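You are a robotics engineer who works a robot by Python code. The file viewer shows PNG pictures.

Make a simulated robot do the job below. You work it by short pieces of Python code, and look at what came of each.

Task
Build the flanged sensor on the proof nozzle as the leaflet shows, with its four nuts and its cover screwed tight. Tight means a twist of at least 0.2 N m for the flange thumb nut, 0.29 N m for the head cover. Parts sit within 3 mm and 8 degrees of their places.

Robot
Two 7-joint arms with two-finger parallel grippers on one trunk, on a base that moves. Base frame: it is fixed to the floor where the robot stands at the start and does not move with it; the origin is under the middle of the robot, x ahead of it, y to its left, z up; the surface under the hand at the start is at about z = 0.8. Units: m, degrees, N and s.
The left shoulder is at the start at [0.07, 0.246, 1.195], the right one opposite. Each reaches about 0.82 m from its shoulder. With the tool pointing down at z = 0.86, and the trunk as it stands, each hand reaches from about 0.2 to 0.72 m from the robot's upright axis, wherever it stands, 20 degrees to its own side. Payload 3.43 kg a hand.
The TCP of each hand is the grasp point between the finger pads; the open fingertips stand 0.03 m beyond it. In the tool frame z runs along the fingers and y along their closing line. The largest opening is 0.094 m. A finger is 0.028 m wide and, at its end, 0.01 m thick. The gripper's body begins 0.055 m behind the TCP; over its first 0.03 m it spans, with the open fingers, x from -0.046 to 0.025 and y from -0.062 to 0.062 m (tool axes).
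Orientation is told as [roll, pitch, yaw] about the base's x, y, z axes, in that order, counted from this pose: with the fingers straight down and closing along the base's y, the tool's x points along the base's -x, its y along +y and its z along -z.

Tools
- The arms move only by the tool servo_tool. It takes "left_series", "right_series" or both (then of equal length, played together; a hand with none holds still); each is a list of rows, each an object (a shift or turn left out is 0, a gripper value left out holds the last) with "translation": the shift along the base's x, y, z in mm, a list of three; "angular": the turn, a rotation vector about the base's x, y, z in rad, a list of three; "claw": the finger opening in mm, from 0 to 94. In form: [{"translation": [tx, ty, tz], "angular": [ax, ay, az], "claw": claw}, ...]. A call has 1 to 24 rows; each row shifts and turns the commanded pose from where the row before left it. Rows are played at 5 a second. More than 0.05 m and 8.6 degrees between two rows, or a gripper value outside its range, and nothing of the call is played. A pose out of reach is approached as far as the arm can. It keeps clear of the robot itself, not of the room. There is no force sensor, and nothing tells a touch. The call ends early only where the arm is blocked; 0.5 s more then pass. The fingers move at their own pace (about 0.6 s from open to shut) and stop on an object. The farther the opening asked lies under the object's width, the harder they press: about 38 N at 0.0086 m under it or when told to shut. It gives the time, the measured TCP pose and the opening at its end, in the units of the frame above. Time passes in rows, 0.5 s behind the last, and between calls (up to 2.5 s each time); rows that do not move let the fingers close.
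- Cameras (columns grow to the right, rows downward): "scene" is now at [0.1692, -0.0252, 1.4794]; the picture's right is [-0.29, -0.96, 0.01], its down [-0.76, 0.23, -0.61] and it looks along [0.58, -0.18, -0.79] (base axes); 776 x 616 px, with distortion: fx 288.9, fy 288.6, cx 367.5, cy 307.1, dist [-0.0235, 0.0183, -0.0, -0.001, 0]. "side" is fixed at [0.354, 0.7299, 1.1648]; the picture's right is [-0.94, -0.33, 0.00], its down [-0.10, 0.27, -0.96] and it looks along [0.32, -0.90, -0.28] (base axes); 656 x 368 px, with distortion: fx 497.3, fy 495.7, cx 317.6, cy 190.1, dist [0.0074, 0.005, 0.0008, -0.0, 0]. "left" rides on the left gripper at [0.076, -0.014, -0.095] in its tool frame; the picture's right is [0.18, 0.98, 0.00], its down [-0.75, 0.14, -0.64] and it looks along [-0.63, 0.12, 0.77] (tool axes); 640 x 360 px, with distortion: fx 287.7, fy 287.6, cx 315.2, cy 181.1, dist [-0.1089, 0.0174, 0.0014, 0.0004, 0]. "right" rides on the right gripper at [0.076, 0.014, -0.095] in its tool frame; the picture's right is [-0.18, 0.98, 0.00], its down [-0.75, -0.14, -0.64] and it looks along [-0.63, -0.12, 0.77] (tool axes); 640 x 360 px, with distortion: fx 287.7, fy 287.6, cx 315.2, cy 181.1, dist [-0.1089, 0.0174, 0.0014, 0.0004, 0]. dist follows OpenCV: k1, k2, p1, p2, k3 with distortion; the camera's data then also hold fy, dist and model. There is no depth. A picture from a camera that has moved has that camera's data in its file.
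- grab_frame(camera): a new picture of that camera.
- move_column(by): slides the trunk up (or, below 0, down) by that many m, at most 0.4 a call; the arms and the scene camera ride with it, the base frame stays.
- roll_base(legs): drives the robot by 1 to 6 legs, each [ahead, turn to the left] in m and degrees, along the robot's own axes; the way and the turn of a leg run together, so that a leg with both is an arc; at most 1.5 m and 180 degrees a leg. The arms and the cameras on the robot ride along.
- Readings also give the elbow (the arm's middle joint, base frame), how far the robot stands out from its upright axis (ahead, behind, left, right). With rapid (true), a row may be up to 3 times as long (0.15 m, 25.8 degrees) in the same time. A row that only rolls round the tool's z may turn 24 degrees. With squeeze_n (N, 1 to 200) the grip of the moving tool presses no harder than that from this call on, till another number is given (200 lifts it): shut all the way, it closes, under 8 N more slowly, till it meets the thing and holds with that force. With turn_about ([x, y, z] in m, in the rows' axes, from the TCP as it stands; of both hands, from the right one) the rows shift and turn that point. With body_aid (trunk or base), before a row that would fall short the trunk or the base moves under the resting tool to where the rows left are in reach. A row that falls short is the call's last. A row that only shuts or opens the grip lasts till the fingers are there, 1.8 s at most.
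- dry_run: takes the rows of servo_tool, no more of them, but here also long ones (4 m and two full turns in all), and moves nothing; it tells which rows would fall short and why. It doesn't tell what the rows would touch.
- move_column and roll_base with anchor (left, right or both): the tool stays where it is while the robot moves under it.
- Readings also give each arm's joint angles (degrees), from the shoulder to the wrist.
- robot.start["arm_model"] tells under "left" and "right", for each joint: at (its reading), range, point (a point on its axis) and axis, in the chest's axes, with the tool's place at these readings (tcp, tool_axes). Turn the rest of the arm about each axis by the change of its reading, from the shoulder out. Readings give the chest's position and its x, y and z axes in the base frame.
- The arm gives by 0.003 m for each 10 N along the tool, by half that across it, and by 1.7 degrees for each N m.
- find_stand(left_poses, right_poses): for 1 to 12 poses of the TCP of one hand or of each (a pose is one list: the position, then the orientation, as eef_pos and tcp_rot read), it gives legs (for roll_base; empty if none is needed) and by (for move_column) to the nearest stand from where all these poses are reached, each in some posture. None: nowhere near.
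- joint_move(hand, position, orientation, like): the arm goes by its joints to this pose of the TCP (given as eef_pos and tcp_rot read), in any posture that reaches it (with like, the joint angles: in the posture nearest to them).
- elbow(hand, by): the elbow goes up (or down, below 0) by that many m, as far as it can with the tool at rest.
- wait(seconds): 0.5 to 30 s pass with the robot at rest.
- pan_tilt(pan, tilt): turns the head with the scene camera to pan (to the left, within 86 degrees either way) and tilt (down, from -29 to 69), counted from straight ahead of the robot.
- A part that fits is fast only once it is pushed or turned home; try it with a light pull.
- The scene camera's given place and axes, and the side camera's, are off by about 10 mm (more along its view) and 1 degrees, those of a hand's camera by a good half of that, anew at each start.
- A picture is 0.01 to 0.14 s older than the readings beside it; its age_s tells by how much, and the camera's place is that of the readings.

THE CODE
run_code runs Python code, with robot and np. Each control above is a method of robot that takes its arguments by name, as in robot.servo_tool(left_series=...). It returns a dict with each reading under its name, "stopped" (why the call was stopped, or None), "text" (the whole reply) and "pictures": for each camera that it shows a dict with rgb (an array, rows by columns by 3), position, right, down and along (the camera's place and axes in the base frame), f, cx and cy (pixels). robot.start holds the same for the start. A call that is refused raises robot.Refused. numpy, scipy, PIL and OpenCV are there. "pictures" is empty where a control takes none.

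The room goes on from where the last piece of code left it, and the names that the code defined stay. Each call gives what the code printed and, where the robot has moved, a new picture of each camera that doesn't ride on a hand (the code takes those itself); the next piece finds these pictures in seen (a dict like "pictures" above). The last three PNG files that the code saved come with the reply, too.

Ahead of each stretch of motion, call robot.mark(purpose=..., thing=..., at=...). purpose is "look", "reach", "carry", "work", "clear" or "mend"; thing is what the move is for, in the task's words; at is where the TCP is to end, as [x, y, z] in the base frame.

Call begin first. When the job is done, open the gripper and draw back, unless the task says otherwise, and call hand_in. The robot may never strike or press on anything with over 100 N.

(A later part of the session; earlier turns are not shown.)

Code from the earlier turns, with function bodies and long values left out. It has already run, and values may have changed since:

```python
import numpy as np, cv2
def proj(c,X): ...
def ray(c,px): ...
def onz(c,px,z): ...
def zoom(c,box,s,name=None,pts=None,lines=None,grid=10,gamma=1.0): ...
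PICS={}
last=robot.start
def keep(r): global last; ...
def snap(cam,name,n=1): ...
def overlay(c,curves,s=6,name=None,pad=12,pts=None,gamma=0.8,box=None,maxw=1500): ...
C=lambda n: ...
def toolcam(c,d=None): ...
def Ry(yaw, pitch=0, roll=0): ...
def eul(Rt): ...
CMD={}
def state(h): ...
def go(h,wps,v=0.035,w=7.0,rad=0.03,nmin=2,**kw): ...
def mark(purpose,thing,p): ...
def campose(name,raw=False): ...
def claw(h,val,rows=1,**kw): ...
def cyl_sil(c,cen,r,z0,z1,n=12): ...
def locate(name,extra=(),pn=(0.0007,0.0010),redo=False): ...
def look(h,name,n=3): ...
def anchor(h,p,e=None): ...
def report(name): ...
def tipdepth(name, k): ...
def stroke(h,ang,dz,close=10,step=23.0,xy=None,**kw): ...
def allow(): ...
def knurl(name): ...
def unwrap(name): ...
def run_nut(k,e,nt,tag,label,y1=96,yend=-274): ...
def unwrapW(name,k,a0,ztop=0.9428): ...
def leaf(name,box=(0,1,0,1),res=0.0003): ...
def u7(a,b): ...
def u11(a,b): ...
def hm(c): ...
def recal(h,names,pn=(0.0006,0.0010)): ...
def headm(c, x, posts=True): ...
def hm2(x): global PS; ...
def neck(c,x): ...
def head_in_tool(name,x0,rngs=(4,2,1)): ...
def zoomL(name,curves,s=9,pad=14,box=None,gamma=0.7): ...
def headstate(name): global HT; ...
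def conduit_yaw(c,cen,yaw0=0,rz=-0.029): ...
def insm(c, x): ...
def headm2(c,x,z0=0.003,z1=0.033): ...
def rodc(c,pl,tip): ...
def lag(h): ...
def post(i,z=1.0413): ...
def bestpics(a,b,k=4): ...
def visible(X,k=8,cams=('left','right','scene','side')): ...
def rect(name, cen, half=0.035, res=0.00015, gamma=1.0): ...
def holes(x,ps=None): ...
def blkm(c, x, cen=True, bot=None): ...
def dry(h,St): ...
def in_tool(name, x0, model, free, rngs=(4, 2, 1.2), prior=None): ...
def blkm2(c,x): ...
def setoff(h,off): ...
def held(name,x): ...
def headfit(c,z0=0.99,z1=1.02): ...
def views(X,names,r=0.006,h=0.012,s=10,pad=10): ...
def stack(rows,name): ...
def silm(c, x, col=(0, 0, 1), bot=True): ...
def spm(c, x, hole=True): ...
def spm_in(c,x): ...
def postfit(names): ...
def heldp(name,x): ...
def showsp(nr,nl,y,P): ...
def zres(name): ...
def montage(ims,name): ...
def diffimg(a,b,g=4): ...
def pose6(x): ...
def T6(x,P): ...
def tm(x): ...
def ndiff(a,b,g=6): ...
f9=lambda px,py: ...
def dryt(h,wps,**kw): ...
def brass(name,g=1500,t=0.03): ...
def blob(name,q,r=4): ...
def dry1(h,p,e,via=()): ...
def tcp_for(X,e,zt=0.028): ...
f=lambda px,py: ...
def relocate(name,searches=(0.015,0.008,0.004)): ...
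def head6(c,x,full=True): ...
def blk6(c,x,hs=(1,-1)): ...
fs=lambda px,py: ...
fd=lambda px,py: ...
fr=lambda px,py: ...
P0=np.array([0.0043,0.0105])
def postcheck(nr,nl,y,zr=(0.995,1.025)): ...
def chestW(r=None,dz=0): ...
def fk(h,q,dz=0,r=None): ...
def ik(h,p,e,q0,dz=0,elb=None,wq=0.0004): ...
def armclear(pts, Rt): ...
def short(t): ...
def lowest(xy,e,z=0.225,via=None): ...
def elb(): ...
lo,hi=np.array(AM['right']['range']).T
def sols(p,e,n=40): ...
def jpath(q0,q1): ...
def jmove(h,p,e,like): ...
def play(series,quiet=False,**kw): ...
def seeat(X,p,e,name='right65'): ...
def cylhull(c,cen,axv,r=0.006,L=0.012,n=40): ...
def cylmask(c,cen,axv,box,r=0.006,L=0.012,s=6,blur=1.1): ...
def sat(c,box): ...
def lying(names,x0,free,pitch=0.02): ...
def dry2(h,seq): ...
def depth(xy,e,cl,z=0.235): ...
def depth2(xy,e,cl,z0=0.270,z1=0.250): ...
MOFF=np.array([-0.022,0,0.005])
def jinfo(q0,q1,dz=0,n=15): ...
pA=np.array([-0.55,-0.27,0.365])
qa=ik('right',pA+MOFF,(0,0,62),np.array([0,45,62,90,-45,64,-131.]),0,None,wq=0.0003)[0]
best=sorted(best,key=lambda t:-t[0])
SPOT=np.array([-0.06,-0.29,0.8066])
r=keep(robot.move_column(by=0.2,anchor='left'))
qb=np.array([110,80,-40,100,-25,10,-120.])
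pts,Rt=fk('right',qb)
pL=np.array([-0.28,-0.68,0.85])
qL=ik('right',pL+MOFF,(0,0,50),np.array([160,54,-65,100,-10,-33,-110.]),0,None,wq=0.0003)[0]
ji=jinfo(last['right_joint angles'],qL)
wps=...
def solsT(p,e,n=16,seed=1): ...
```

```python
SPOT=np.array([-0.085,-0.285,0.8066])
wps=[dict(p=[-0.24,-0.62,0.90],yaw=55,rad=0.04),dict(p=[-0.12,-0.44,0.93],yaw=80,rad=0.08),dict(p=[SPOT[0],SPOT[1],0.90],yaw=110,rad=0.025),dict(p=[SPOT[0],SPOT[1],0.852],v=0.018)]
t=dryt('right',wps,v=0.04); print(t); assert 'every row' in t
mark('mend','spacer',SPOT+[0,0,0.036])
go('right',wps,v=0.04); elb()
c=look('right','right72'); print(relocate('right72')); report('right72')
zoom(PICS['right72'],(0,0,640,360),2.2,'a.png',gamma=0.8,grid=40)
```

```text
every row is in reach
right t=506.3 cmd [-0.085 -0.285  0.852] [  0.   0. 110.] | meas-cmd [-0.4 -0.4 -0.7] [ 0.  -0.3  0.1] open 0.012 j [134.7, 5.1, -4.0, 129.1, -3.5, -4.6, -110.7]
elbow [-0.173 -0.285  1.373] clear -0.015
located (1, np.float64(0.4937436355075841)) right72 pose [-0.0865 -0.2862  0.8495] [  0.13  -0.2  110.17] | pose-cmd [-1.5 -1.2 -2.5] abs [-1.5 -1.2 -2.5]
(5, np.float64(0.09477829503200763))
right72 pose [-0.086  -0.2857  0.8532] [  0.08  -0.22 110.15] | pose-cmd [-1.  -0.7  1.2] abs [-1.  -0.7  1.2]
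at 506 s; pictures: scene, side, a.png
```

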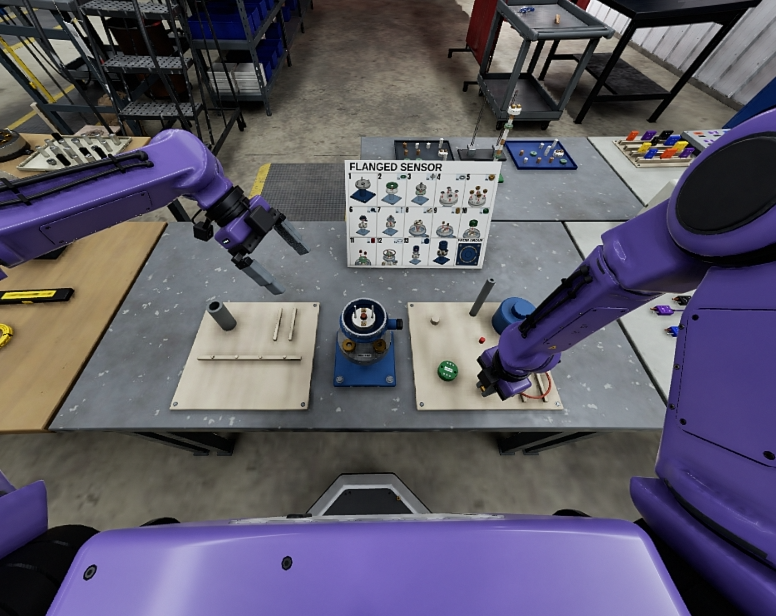

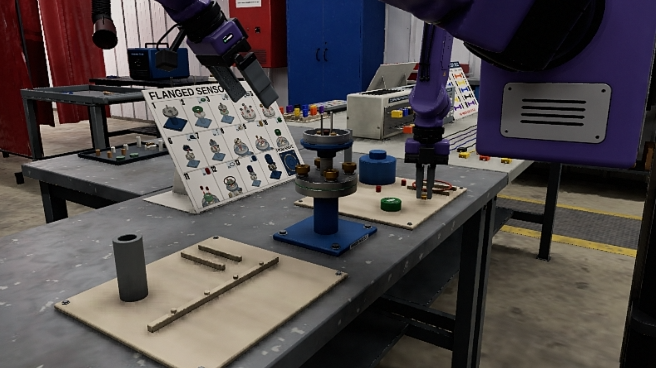

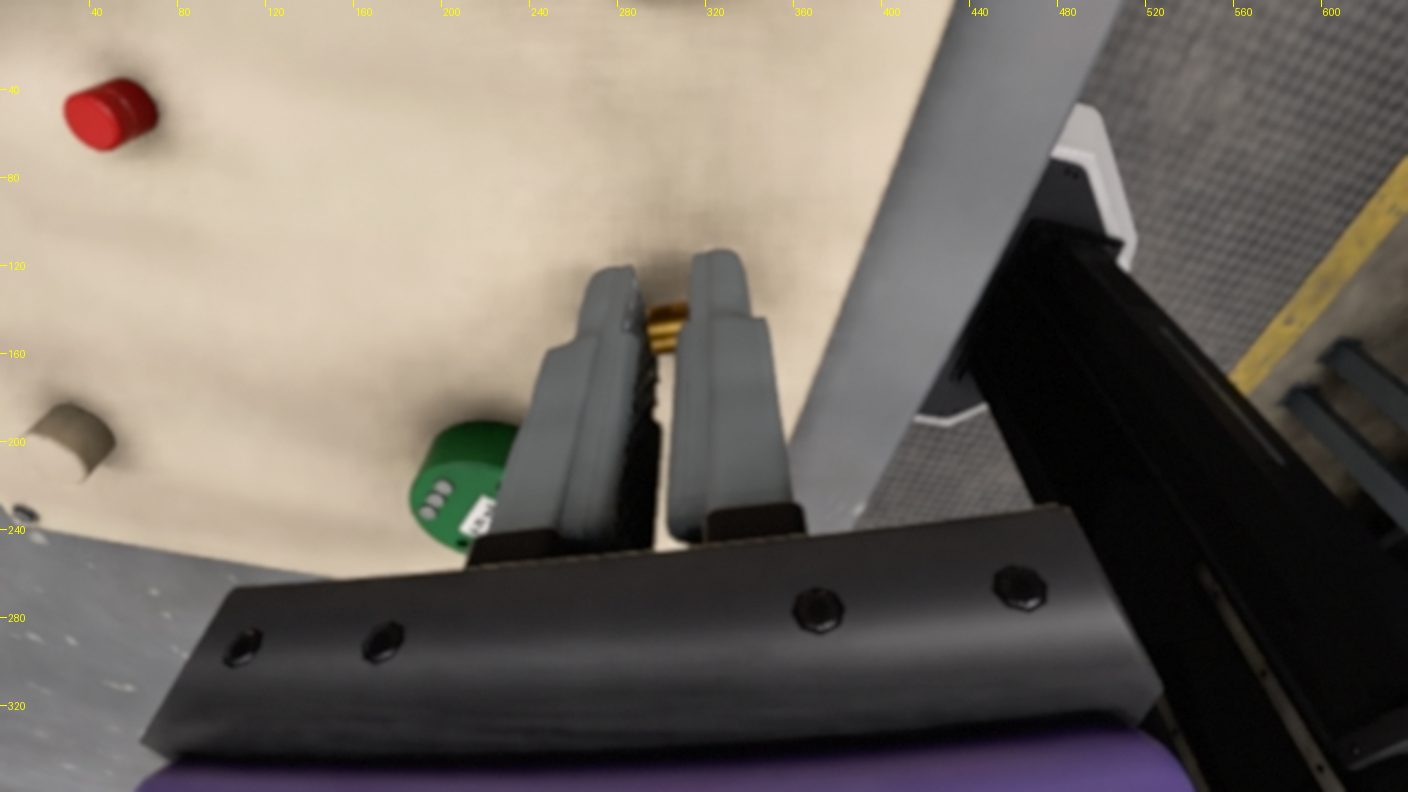

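```python
go('right',[dict(d=[0,0,-0.012])],v=0.004)
claw('right',19)
go('right',[dict(d=[0,0,0.022],claw=21)],v=0.012)
c=look('right','right73'); print(relocate('right73')); report('right73'); c=C('right73')
def satW(c,box):
    A=c['rgbf'][box[1]:box[3],box[0]:box[2]]; y=(A[...,0]-A[...,2])/(A[...,0]+12); return np.clip((y-np.median(y)-0.08)/0.4,0,1)
sat=satW
X=np.r_[campose('right73')[0][:2]-0.003*Ry(110)[:2,0],0.8124]
xl=lying(['right73'],np.r_[X,np.radians(20),0.0057,0.0125],[0,1,3,4,5],pitch=0); print(xl,np.degrees(xl[3]))
zoom(PICS['right73'],(265,85,355,165),9,'a.png',pts=proj(c,cylhull(c,xl[:3],[np.cos(xl[3]),np.sin(xl[3]),0],xl[4],xl[5],12)))
psi=np.degrees(xl[3]); eP=(0,45,psi); SPT=np.array([-0.0105,0,0.0265])
pP=xl[:3]-Ry(psi,45)@SPT; print(pP)
wps=[dict(p=pP+[-0.004,0,0.04],e=(0,15,70),rad=0.01),dict(p=pP+[0,0,0.03],e=eP,rad=0.005),dict(p=pP+[0,0,0.018],v=0.01)]
print(dryt('right',wps,w=7.5))
```

```text
right t=508.1 cmd [-0.085 -0.285  0.84 ] [  0.   0. 110.] | meas-cmd [ 0.4 -1.2  1.5] [ 0.  -0.3  0.1] open 0.012 j [132.5, 5.4, -4.0, 128.0, -4.0, -3.4, -110.9]
right t=509.2 cmd [-0.085 -0.285  0.84 ] [  0.   0. 110.] | meas-cmd [-0.7 -1.  -0.3] [ 0.2 -0.2  0.2] open 0.0188 j [132.1, 5.2, -4.0, 127.6, -4.0, -3.6, -110.7]
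right t=510.7 cmd [-0.085 -0.285  0.862] [  0.   0. 110.] | meas-cmd [0.  0.1 0.8] [ 0.1 -0.2  0.1] open 0.0212 j [137.1, 5.0, -4.2, 130.0, -3.6, -6.5, -109.6]
located (4, np.float64(0.15726907659778816)) right73 pose [-0.0849 -0.2861  0.8631] [  0.16  -0.2  110.04] | pose-cmd [ 0.1 -1.1  1.1] abs [ 0.1 -1.1  1.1]
(4, np.float64(0.14949139973686007))
right73 pose [-0.0849 -0.2861  0.8631] [  0.16  -0.2  110.04] | pose-cmd [ 0.1 -1.1  1.1] abs [ 0.1 -1.1  1.1]
[-0.0862 -0.2826  0.8124  0.3578  0.0054  0.0108] 20.500988098240565
[-0.0756 -0.2786  0.8386]
every row is in reach
at 511 s; pictures: scene, side, a.png
```

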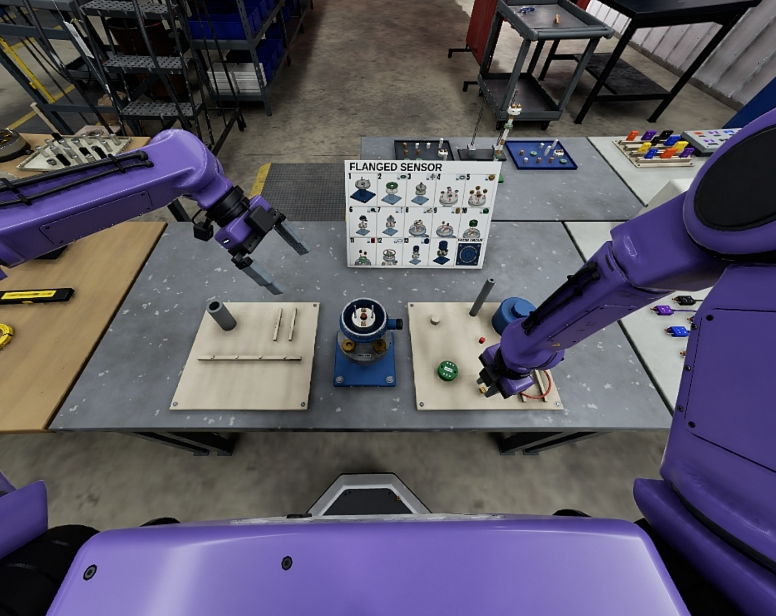

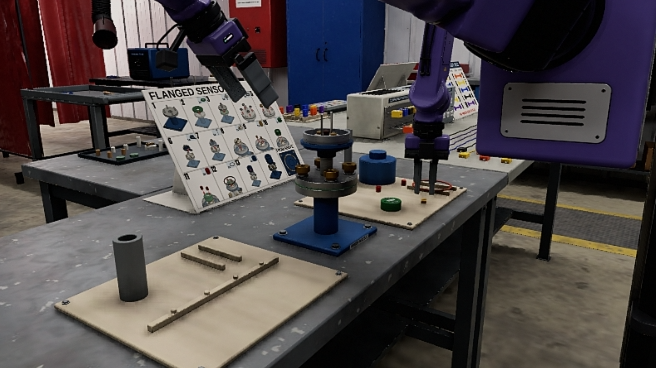

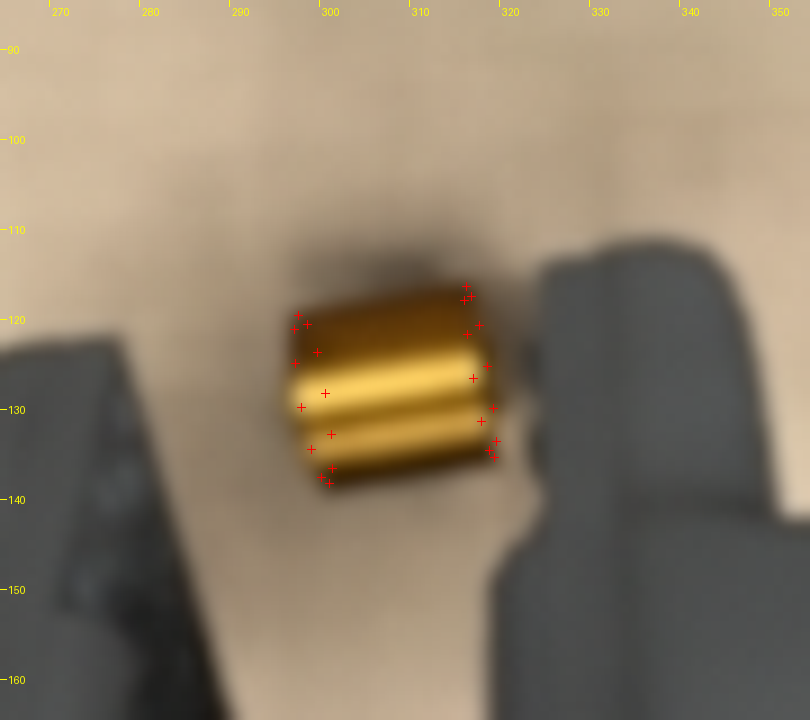

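```python
anchor('right',CMD['right']['p']+[0,-0.0007,0.0008])
mark('reach','spacer',pP)
go('right',wps,w=7.5); elb()
c=look('right','right74'); print(relocate('right74')); report('right74'); c=C('right74'); snap('side','side20',3)
x2=lying(['right74'],xl,[0,1,3,4,5],pitch=0); print(x2,np.degrees(x2[3]))
x3=lying(['right74','right73'],x2,[0,1,2,3,4,5],pitch=0); print(x3,np.degrees(x3[3]))
montage([zoom(PICS['right74'],(0,0,640,360),1.7,grid=40),zoom(PICS['right74'],(265,105,355,185),8,pts=proj(c,cylhull(c,x2[:3],[np.cos(x2[3]),np.sin(x2[3]),0],x2[4],x2[5],12)))],'a.png')
```

```text
right t=515.6 cmd [-0.0756 -0.2786  0.8566] [ 0.  45.  20.5] | meas-cmd [-0.3  0.1 -0.4] [ 0.   0.2 -0. ] open 0.0212 j [116.4, -5.2, -0.4, 94.6, 10.8, -75.9, 12.7]
elbow [-0.128 -0.227  1.296] clear -0.002
located (3, np.float64(0.2959144807356284)) right74 pose [-0.0753 -0.2798  0.8552] [-0.03 45.27 20.62] | pose-cmd [ 0.3 -1.2 -1.3] abs [ 0.3 -1.9 -0.5]
(4, np.float64(2.025282970816018))
right74 pose [-0.0751 -0.2799  0.8552] [-0.03 45.28 20.61] | pose-cmd [ 0.5 -1.3 -1.4] abs [ 0.5 -2.  -0.6]
[-0.0855 -0.2861  0.8124  0.2705  0.0034  0.0117] 15.495780565131705
[-0.0855 -0.2854  0.8159  0.336   0.0039  0.0109] 19.25347258012988
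at 516 s; pictures: scene, side, a.png
```

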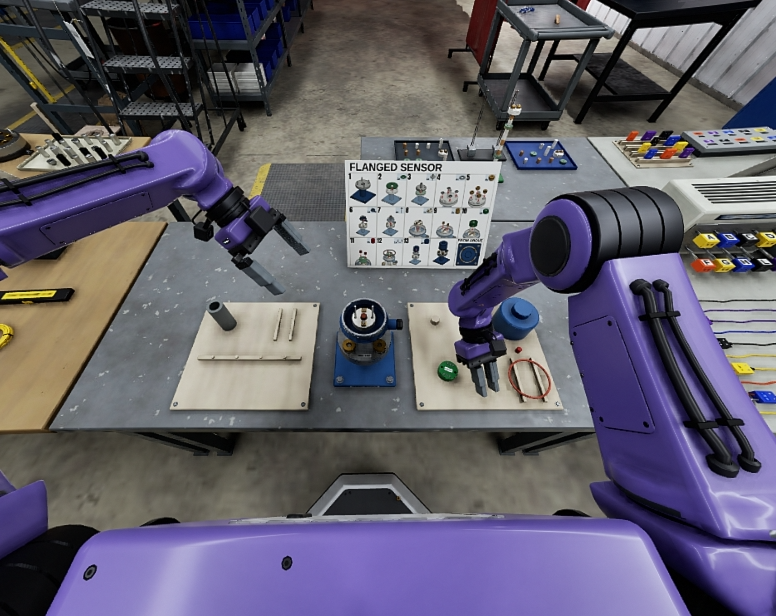

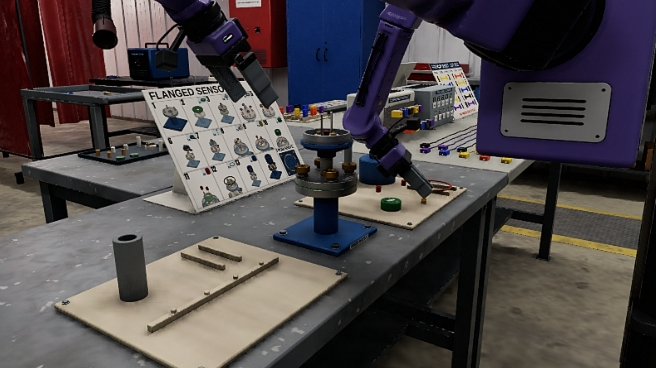

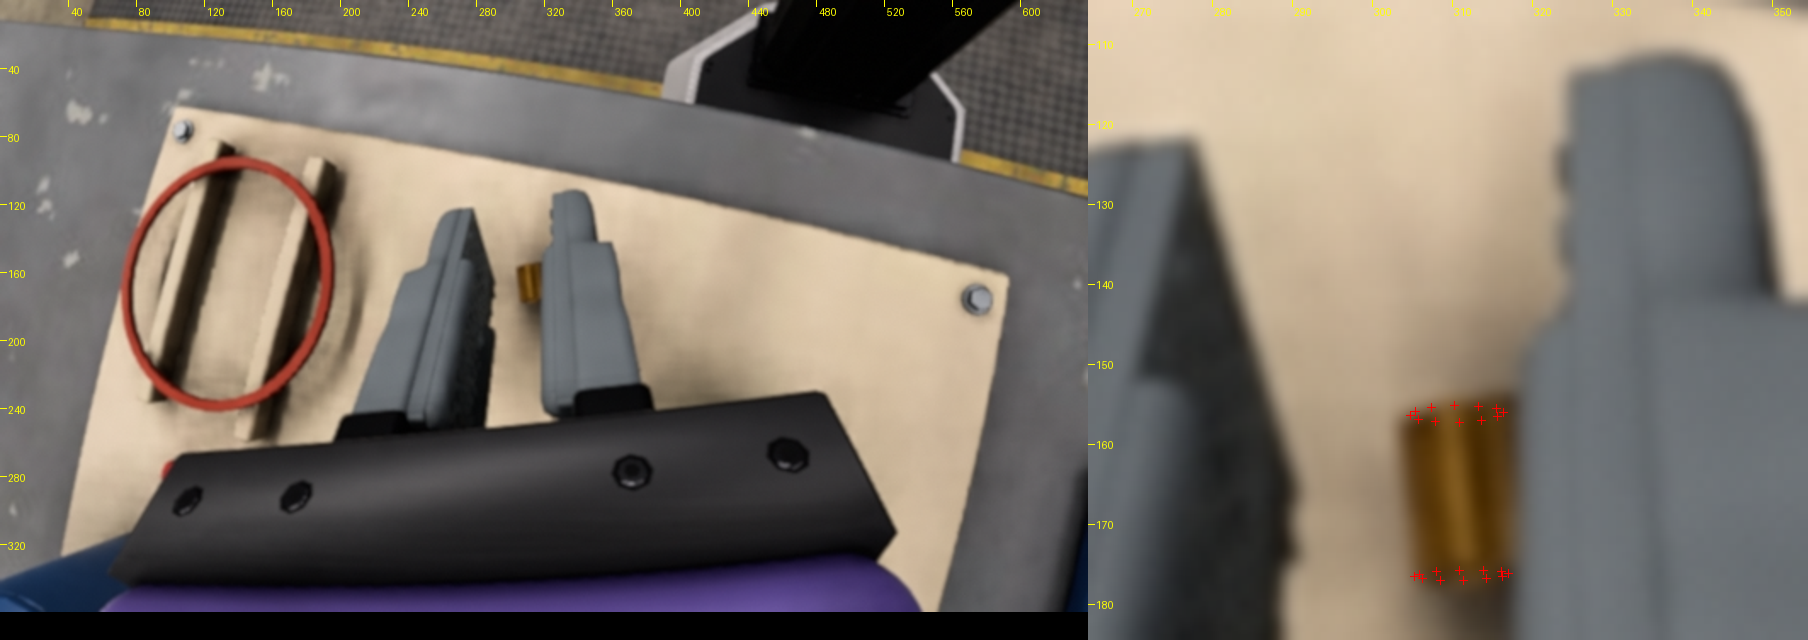

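```python
X=onz(c,(314.4,165.5),0.8124); p,e=campose('right74'); print(X,xl[:3])
pP=X-Ry(psi,45)@SPT; d=pP-np.r_[p[:2],0.8556]; print(d)
go('right',[dict(d=d,claw=19)],v=0.006)
snap('right','right75',4); snap('side','side21',4)
claw('right',0,squeeze_n=22)
snap('right','right76',4)
go('right',[dict(d=[0,0,0.02])],v=0.008)
snap('right','right77',4); snap('side','side22',4)
stack([[zoom(PICS[n],(265,135,345,200),7.5,gamma=0.7) for n in('right75','right76','right77')],[zoom(PICS[n],(400,170,450,210),12,gamma=0.7) for n in('side21','side22')]],'a.png')
```

```text
[-0.0864 -0.2842  0.8124] [-0.0862 -0.2826  0.8124]
[-0.0007 -0.0003 -0.017 ]
right t=517.2 cmd [-0.0763 -0.279   0.8395] [ 0.  45.  20.5] | meas-cmd [-0.8  0.6  1.1] [0.  0.3 0.1] open 0.0195 j [113.3, -5.3, -0.6, 92.4, 10.5, -74.9, 12.5]
right t=518.8 cmd [-0.0763 -0.279   0.8395] [ 0.  45.  20.5] | meas-cmd [-0.7  0.9 -0.9] [-0.1  0.2 -0.1] open 0.0109 j [113.2, -5.3, -0.6, 92.4, 10.6, -75.0, 12.7]
right t=520.5 cmd [-0.0763 -0.279   0.8595] [ 0.  45.  20.5] | meas-cmd [-1.4  0.7 -1.4] [-0.1  0.1 -0. ] open 0.0108 j [116.8, -5.3, -0.4, 95.0, 11.0, -76.0, 12.7]
at 520 s; pictures: scene, side, a.png
```

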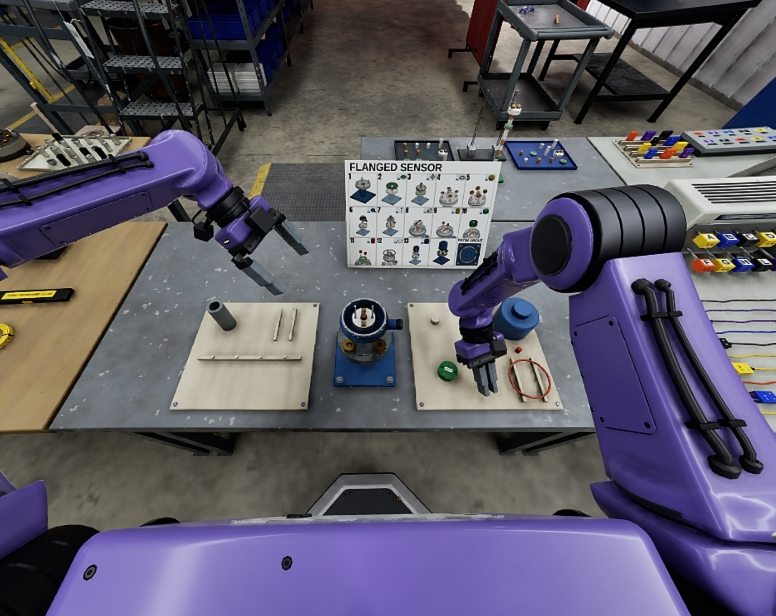

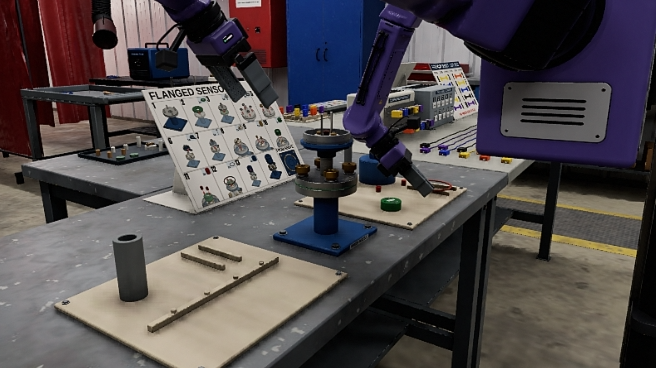

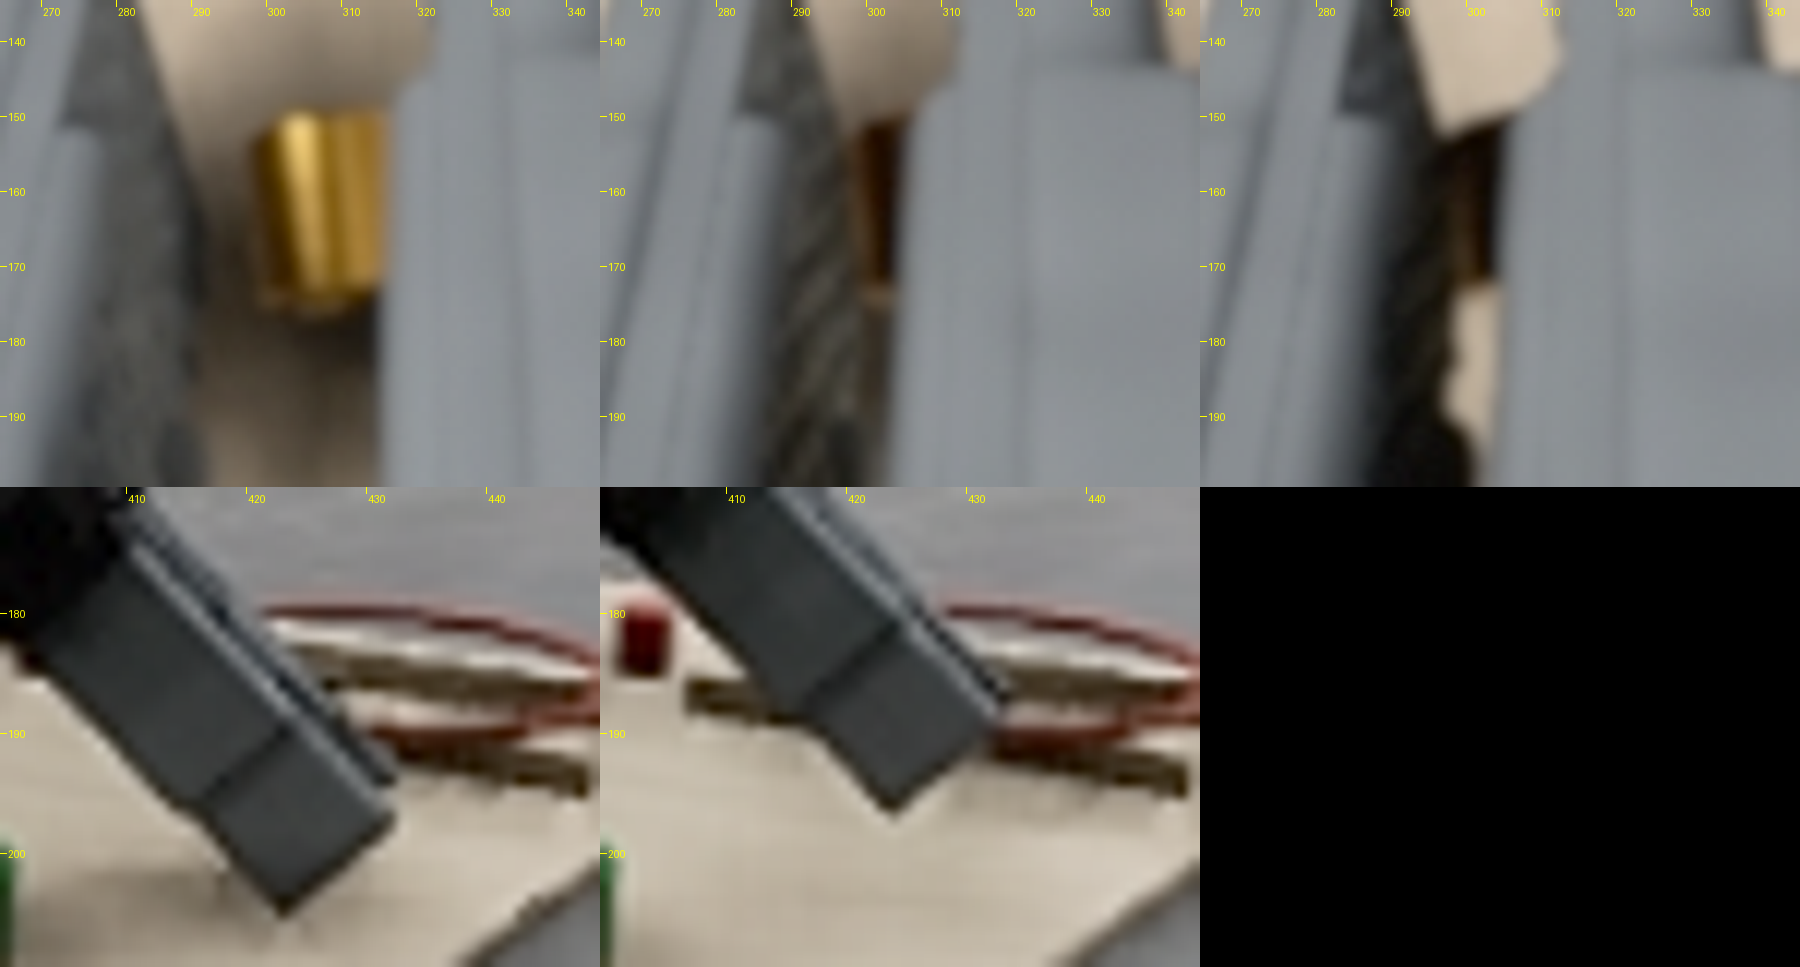

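```python
tc=toolcam(PICS['right76']); t0,v0=ray(tc,(308,161.8)); v0=v0[0]; up=Ry(0,45).T@[0,0,1]
s=(-0.0262-t0@up)/(v0@up); SPT=t0+s*v0; SPT[1]=0; print(SPT)
for yaw in(5,15,30):
    eQ=(0,-45,yaw); pQ=np.r_[P0,1.054]-Ry(yaw,-45)@SPT
    wps=[dict(p=[-0.07,-0.275,0.96],e=(0,32,20),rad=0.06),dict(p=[-0.045,-0.12,1.11],e=(0,-12,yaw),rad=0.08),dict(p=pQ+[0,0,0.03],e=eQ,rad=0.012),dict(p=pQ,v=0.012)]
    print(yaw,pQ,dryt('right',wps,v=0.04,w=7.5))
```

```text
[-0.0103  0.      0.0268]
5 [-0.0218  0.0082  1.0657] every row is in reach
15 [-0.021   0.0037  1.0657] every row is in reach
30 [-0.0184 -0.0026  1.0657] every row is in reach
at 520 s; pictures: scene, side
```

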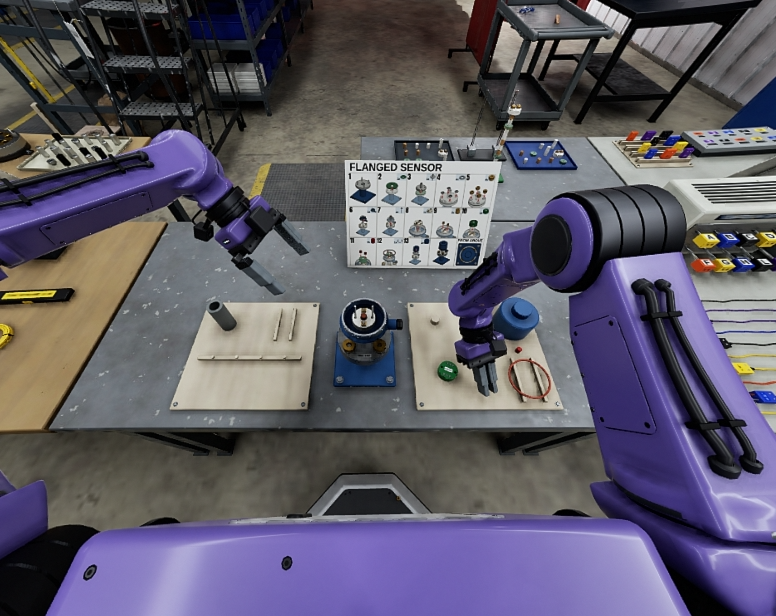

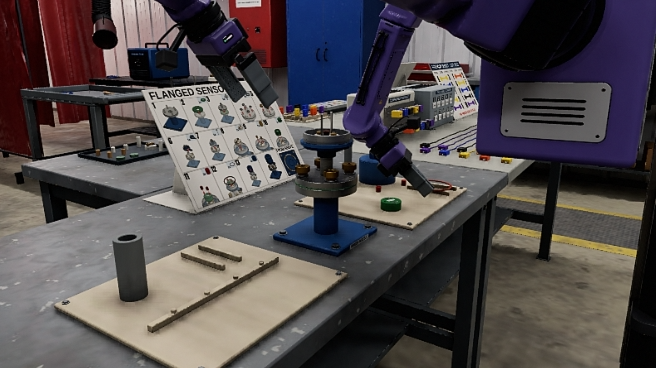

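```python
yaw=15; eQ=(0,-45,yaw); pQ=np.r_[P0,1.055]-Ry(yaw,-45)@SPT
wps=[dict(p=[-0.07,-0.275,0.96],e=(0,32,20),rad=0.06),dict(p=[-0.045,-0.12,1.11],e=(0,-12,yaw),rad=0.08),dict(p=pQ+[0,0,0.03],e=eQ,rad=0.012),dict(p=pQ,v=0.012)]
mark('carry','spacer',pQ+[0,0,-0.028])
go('right',wps,v=0.04,w=7.5); elb()
snap('right','right78',5); snap('left','left102',5); snap('side','side23',5); snap('scene','scene14',5)
print(relocate('right78'),relocate('left102'),locate('scene14')); report('right78'); report('left102')
def sp45(name):
    p,e=campose(name); Rt=Ry(e[2],e[1],e[0]); return p+Rt@SPT,Rt@np.array([-0.7071,0,-0.7071])
def show45(nr,nl,ns,P):
    X,a=sp45(nr); print('spacer',X,a.round(3)); H=cylhull(None,X,a,0.0056,0.0125,24); cur=[np.vstack([H[:24],H[:1]]),np.vstack([H[24:],H[24:25]])]
    ims=[]
    for n,s in((nr,8),(nl,12),(ns,14)):
        c=C(n); im=overlay(c,cur+[(k,(0,255,255)) for k in cyl_sil(c,P,0.002,1.01,1.04)],s,pad=14 if n!=ns else 8,gamma=0.65); ims.append(im.rotate(180) if n!=ns else im)
    montage(ims,'a.png')
show45('right78','left102','side23',P0)
```

```text
right t=525.3 cmd [-0.021   0.0037  1.0667] [  0. -45.  15.] | meas-cmd [-0.3  0.6 -0.9] [0.  0.1 0.2] open 0.0108 j [165.5, -7.1, 45.9, 131.5, -101.3, -32.4, 138.4]
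elbow [-0.306 -0.198  1.466] clear 0.212
(23, np.float64(0.1441638448801311)) (26, np.float64(0.12753362460154238)) (85, np.float64(0.0912687080156964))
right78 pose [-0.0226  0.0037  1.0652] [ -0.   -44.89  15.1 ] | pose-cmd [-1.6 -0.1 -1.4] abs [-1.6 -0.8 -0.6]
left102 pose [0.0669 0.1412 1.0987] [  -0.27  -35.24 -109.25] | pose-cmd [-0.1  1.6 -1.3] abs [-1.7  2.  -1.1]
spacer [0.0026 0.0105 1.0535] [0.002 0.001 1.   ]
at 525 s; pictures: scene, side, a.png
```

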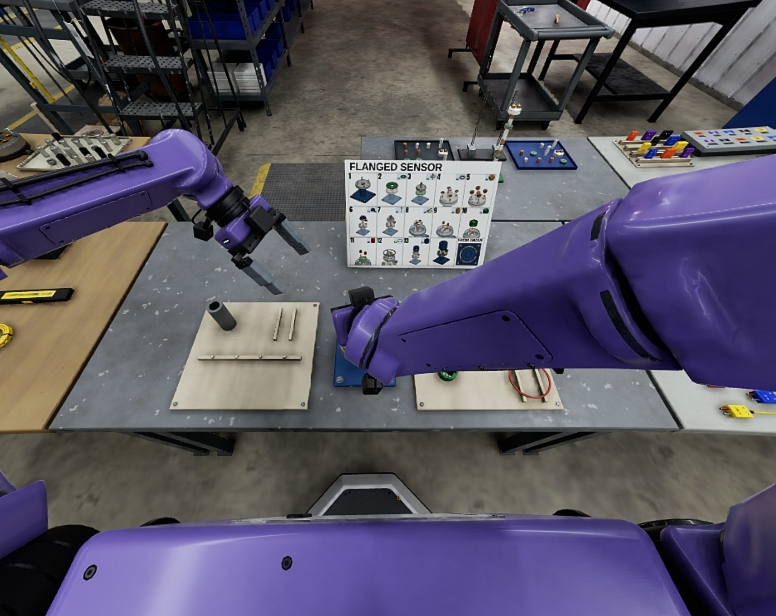

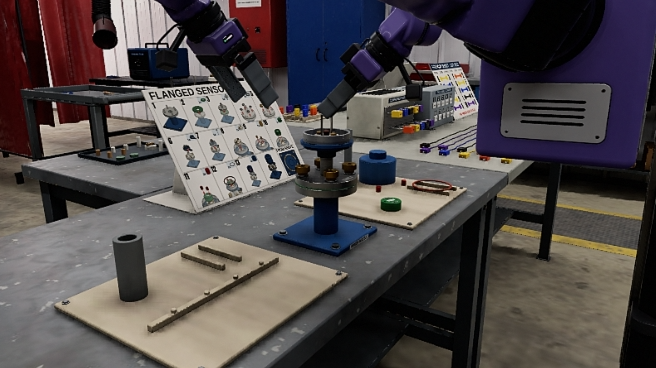

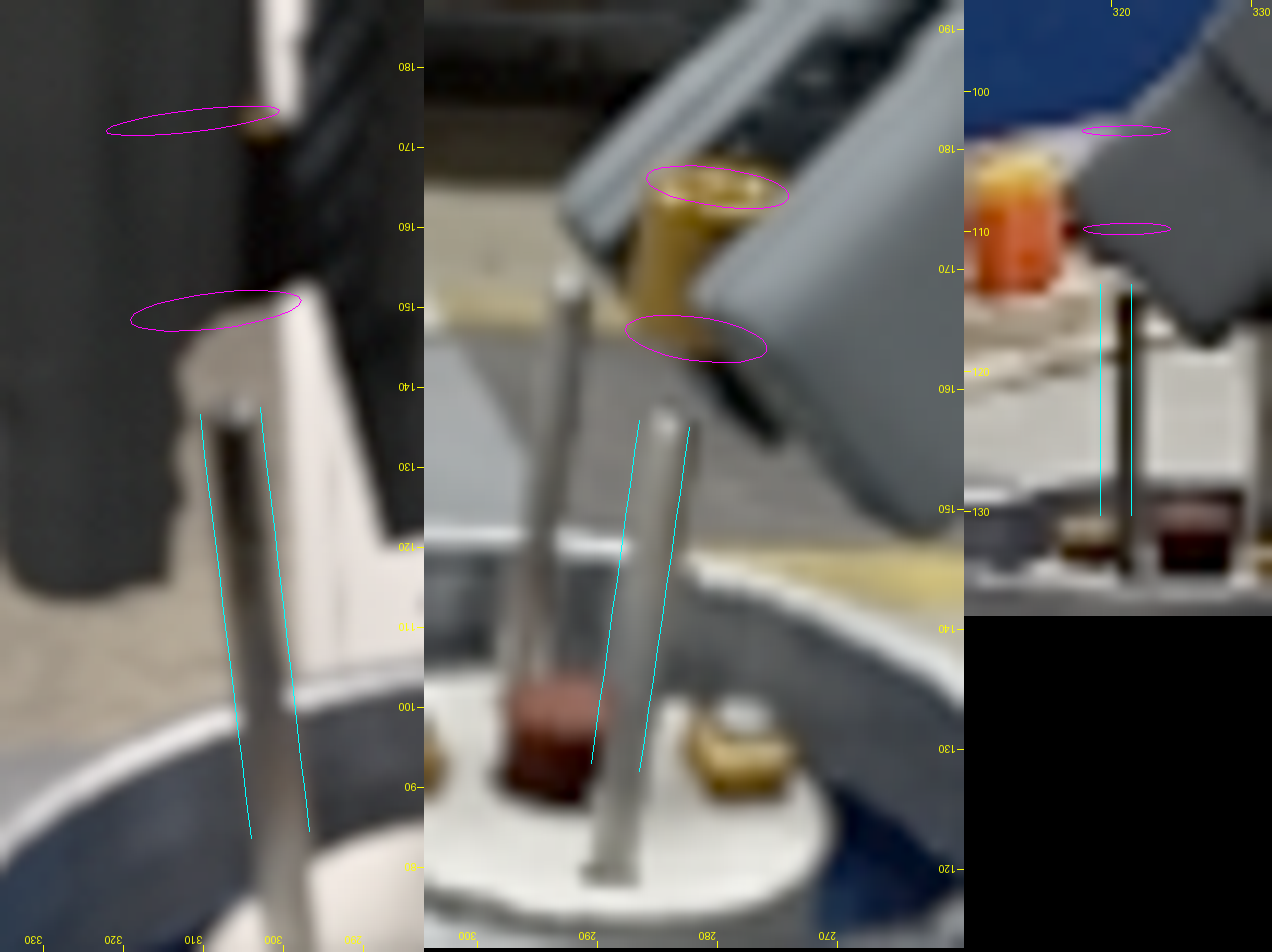

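```python
import inspect
show45('right78','left102','side23',P0)
```

```text
spacer [0.0026 0.0105 1.0535] [0.002 0.001 1.   ]
at 525 s; pictures: a.png
```

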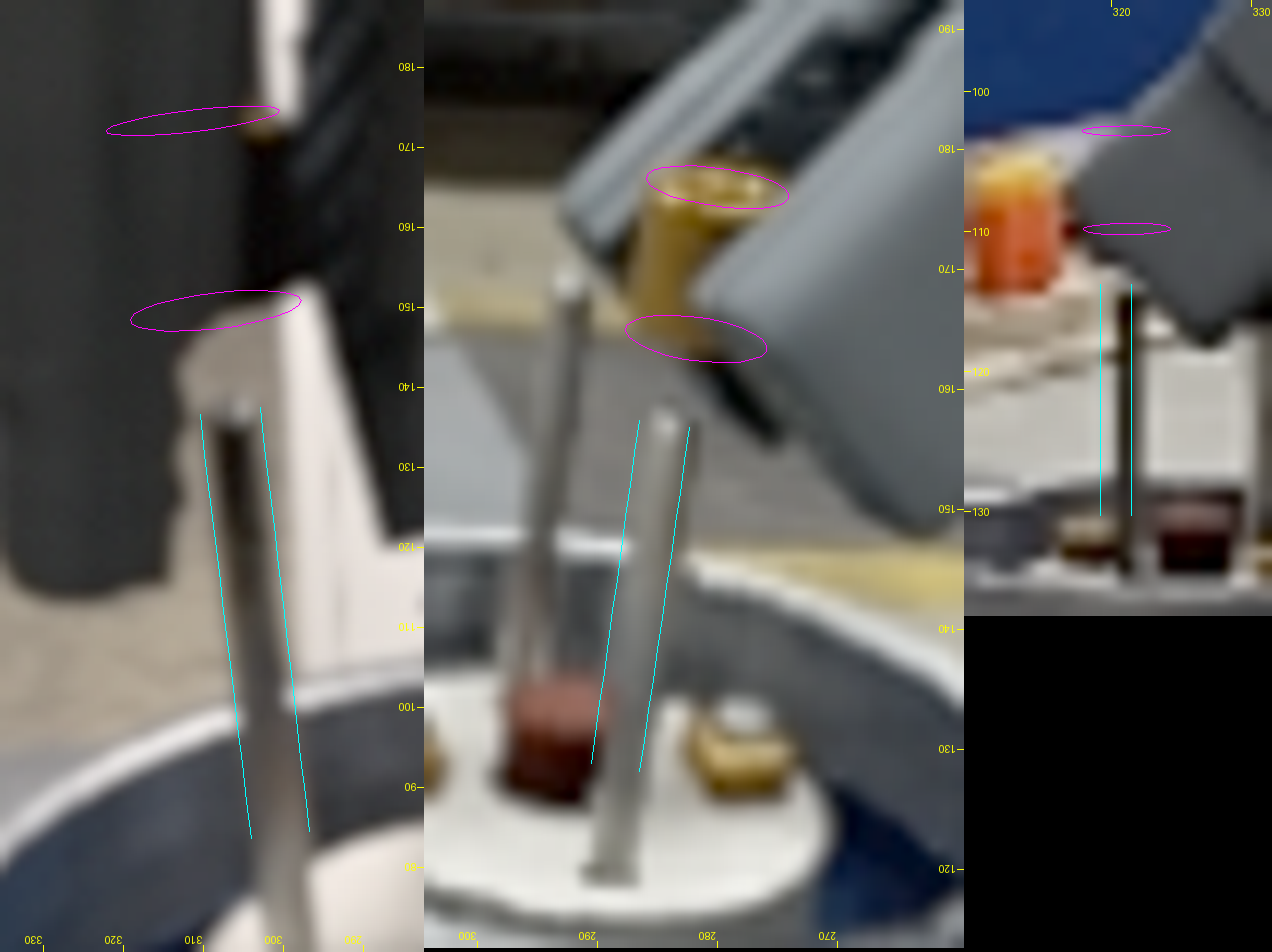

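```python
mark('carry','spacer',[-0.0199,0.0037,1.040])
go('right',[dict(d=[0.0011,0,-0.003],v=0.003)])
look('right','right79'); look('left','left103'); snap('side','side24')
show45('right79','left103','side24',P0)
```

```text
right t=526.4 cmd [-0.0199  0.0037  1.0637] [  0. -45.  15.] | meas-cmd [ 0.1  1.7 -0.3] [0.  0.1 0.1] open 0.0108 j [160.6, -3.4, 47.0, 131.2, -100.8, -38.3, 137.3]
located (20, np.float64(0.13608095078798926)) right79 pose [-0.0215  0.0042  1.0625] [ -0.01 -44.81  15.06] | pose-cmd [-1.6  0.5 -1.1] abs [-1.6 -0.2 -0.3]
located (22, np.float64(0.13922731360903806)) left103 pose [0.0675 0.1415 1.0989] [  -0.32  -35.28 -109.25] | pose-cmd [ 0.5  1.8 -1.1] abs [-1.1  2.2 -0.9]
spacer [0.0037 0.011  1.0508] [0.003 0.001 1.   ]
at 526 s; pictures: scene, side, a.png
```

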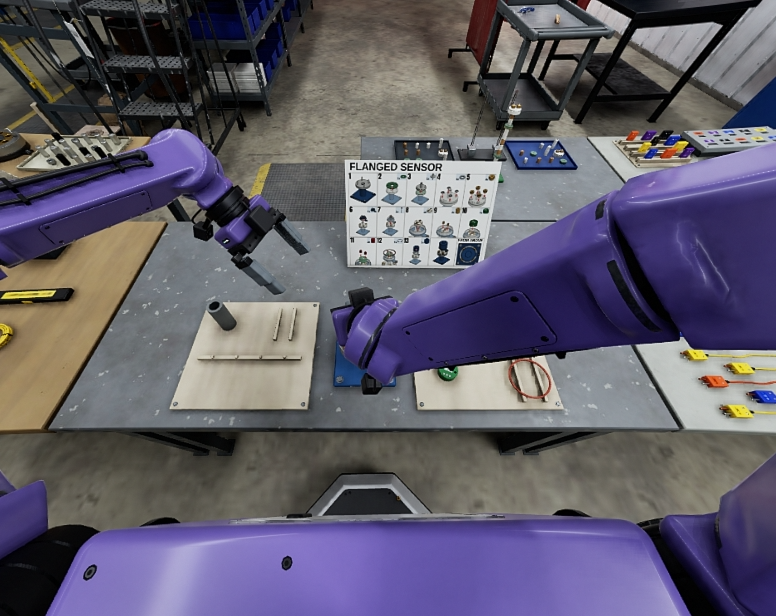

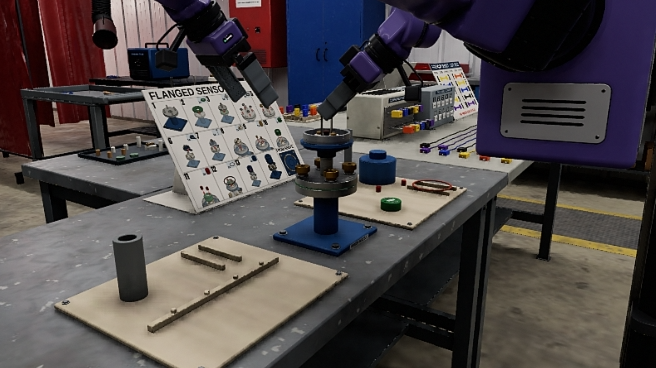

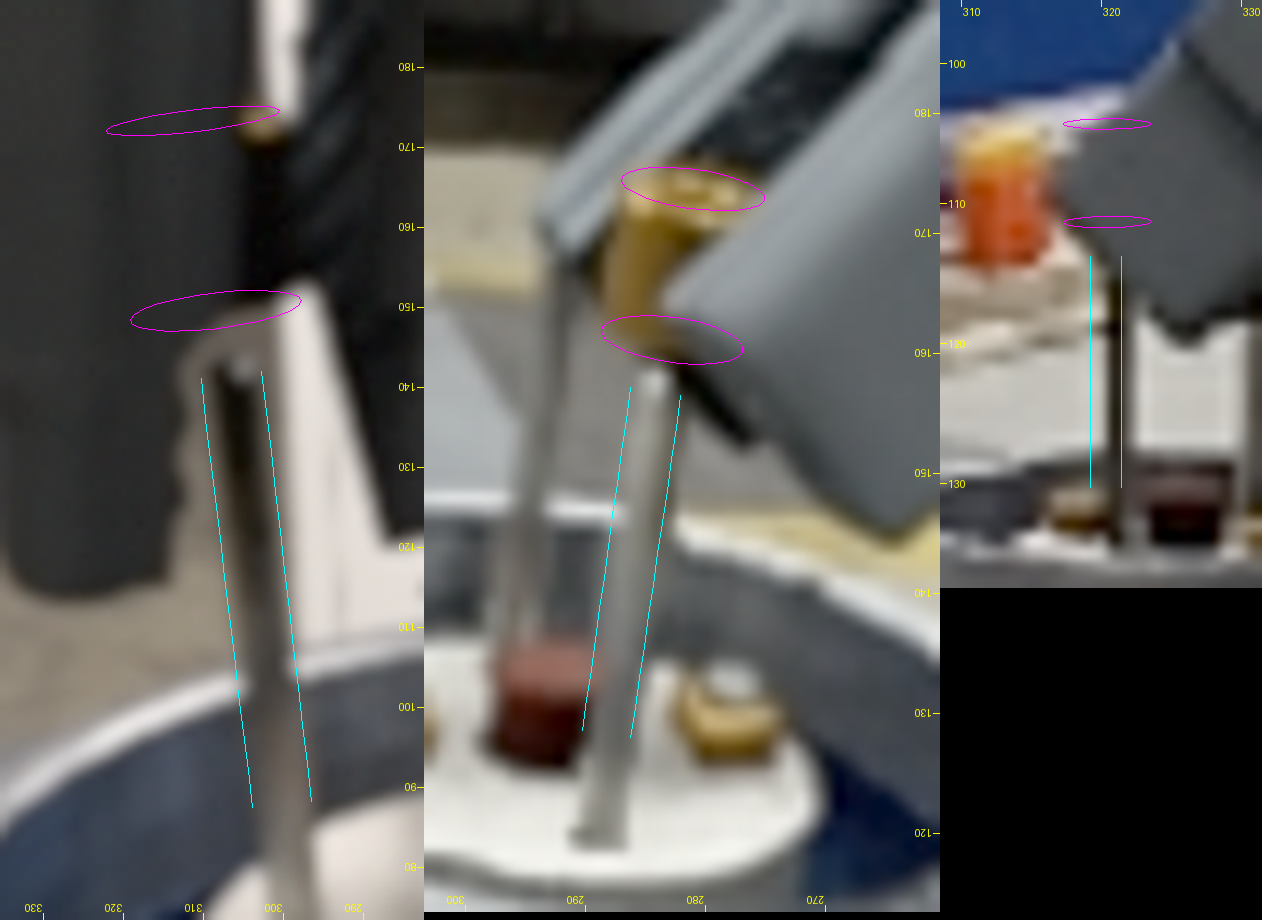

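```python
go('right',[dict(d=[0.0003,-0.0004,-0.003],v=0.003),dict(d=[0,0,-0.010],v=0.003)])
look('right','right80'); look('left','left104'); snap('side','side25')
show45('right80','left104','side25',P0)
```

```text
right t=528.1 cmd [-0.0196  0.0033  1.0507] [  0. -45.  15.] | meas-cmd [ 0.2  0.4 -0.9] [0.1 0.1 0.1] open 0.0108 j [155.5, -1.7, 47.5, 131.2, -103.5, -43.4, 139.7]
located (20, np.float64(0.16961384845063704)) right80 pose [-0.0211  0.0035  1.0495] [  0.01 -44.86  15.07] | pose-cmd [-1.5  0.1 -1.1] abs [-1.5 -0.6 -0.3]
located (22, np.float64(0.12161784922867085)) left104 pose [0.0674 0.1415 1.0987] [  -0.33  -35.28 -109.25] | pose-cmd [ 0.3  1.9 -1.3] abs [-1.3  2.3 -1.1]
spacer [0.0041 0.0103 1.0378] [0.002 0.001 1.   ]
at 528 s; pictures: scene, side, a.png
```

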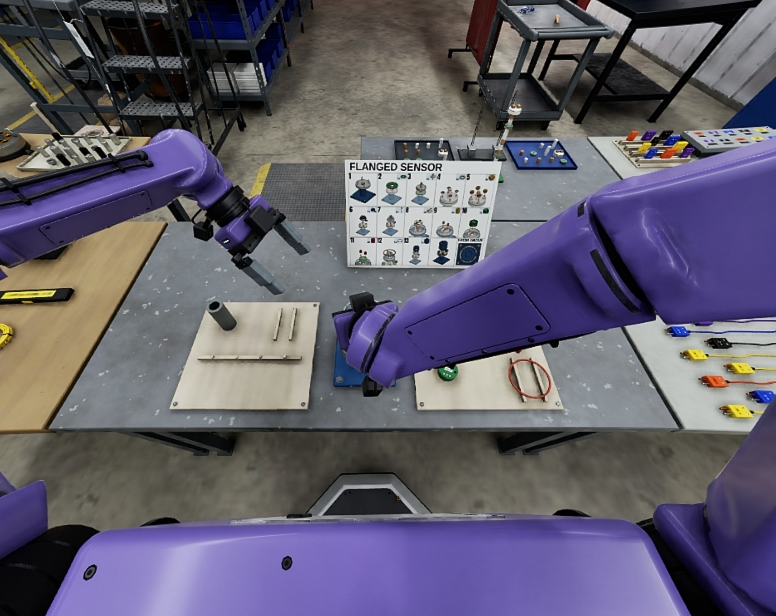

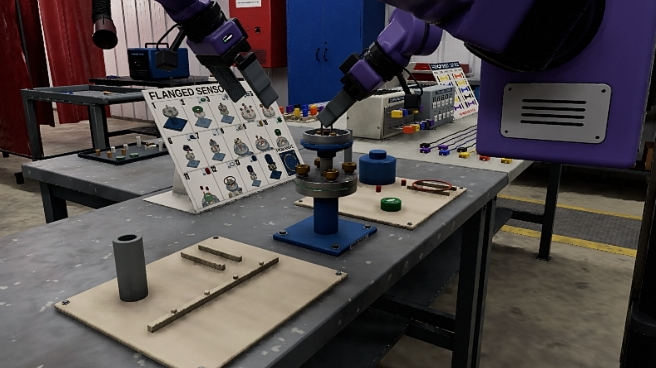

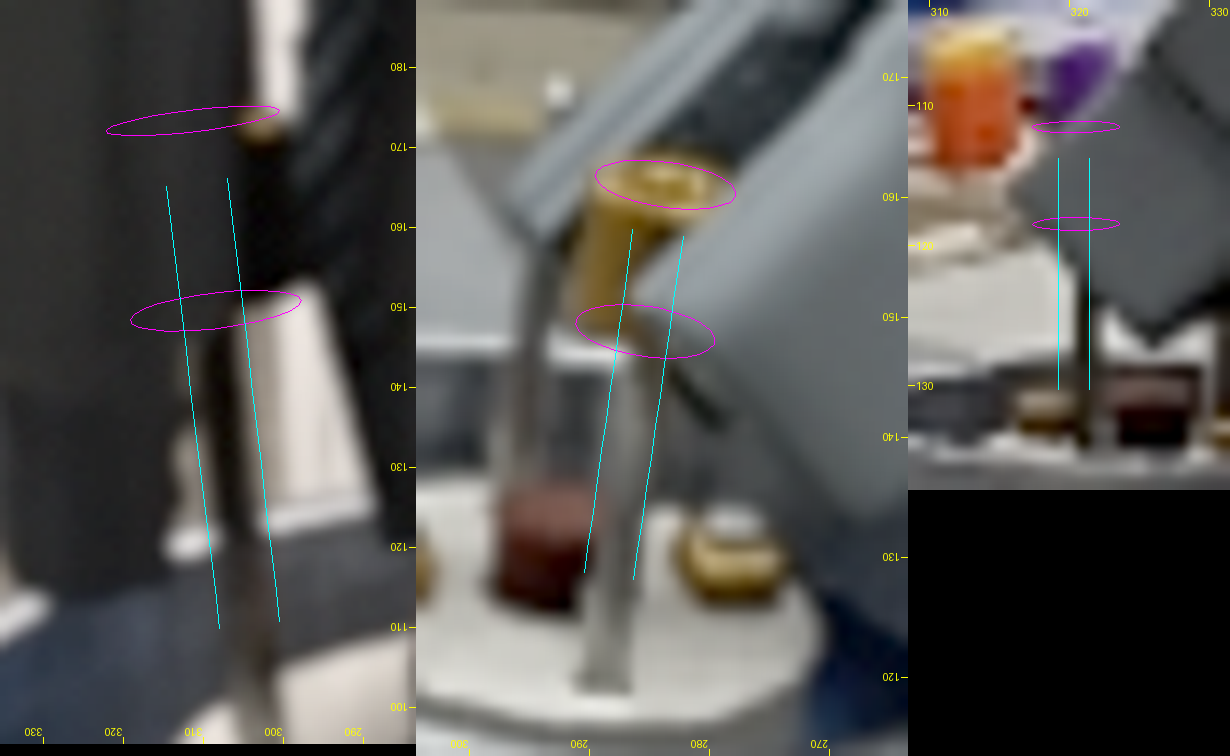

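```python
go('right',[dict(d=[0,0,-0.0105],v=0.005)])
mark('clear','spacer',CMD['right']['p']+[0,0,0.04])
claw('right',17,rows=2)
look('right','right81'); look('left','left105')
show45('right81','left105','side25',P0)
```

```text
right t=529.5 cmd [-0.0196  0.0033  1.0402] [  0. -45.  15.] | meas-cmd [ 0.6  1.1 -2. ] [0.  0.1 0.1] open 0.0108 j [153.5, -2.5, 47.1, 131.2, -106.0, -44.8, 142.6]
right t=530.4 cmd [-0.0196  0.0033  1.0402] [  0. -45.  15.] | meas-cmd [ 1.   0.8 -1.7] [-0.2  0.   0.5] open 0.0175 j [153.6, -2.4, 47.1, 131.2, -106.1, -44.8, 142.4]
located (12, np.float64(0.12106255310353406)) right81 pose [-0.0213  0.0033  1.0395] [ -0.25 -44.89  15.42] | pose-cmd [-1.6 -0.1 -0.6] abs [-1.6 -0.8  0.2]
located (21, np.float64(0.11143390970324167)) left105 pose [0.0675 0.1414 1.0987] [  -0.34  -35.28 -109.26] | pose-cmd [ 0.5  1.8 -1.3] abs [-1.1  2.2 -1.1]
spacer [0.004  0.0101 1.0278] [0.001 0.004 1.   ]
at 530 s; pictures: scene, side, a.png
```

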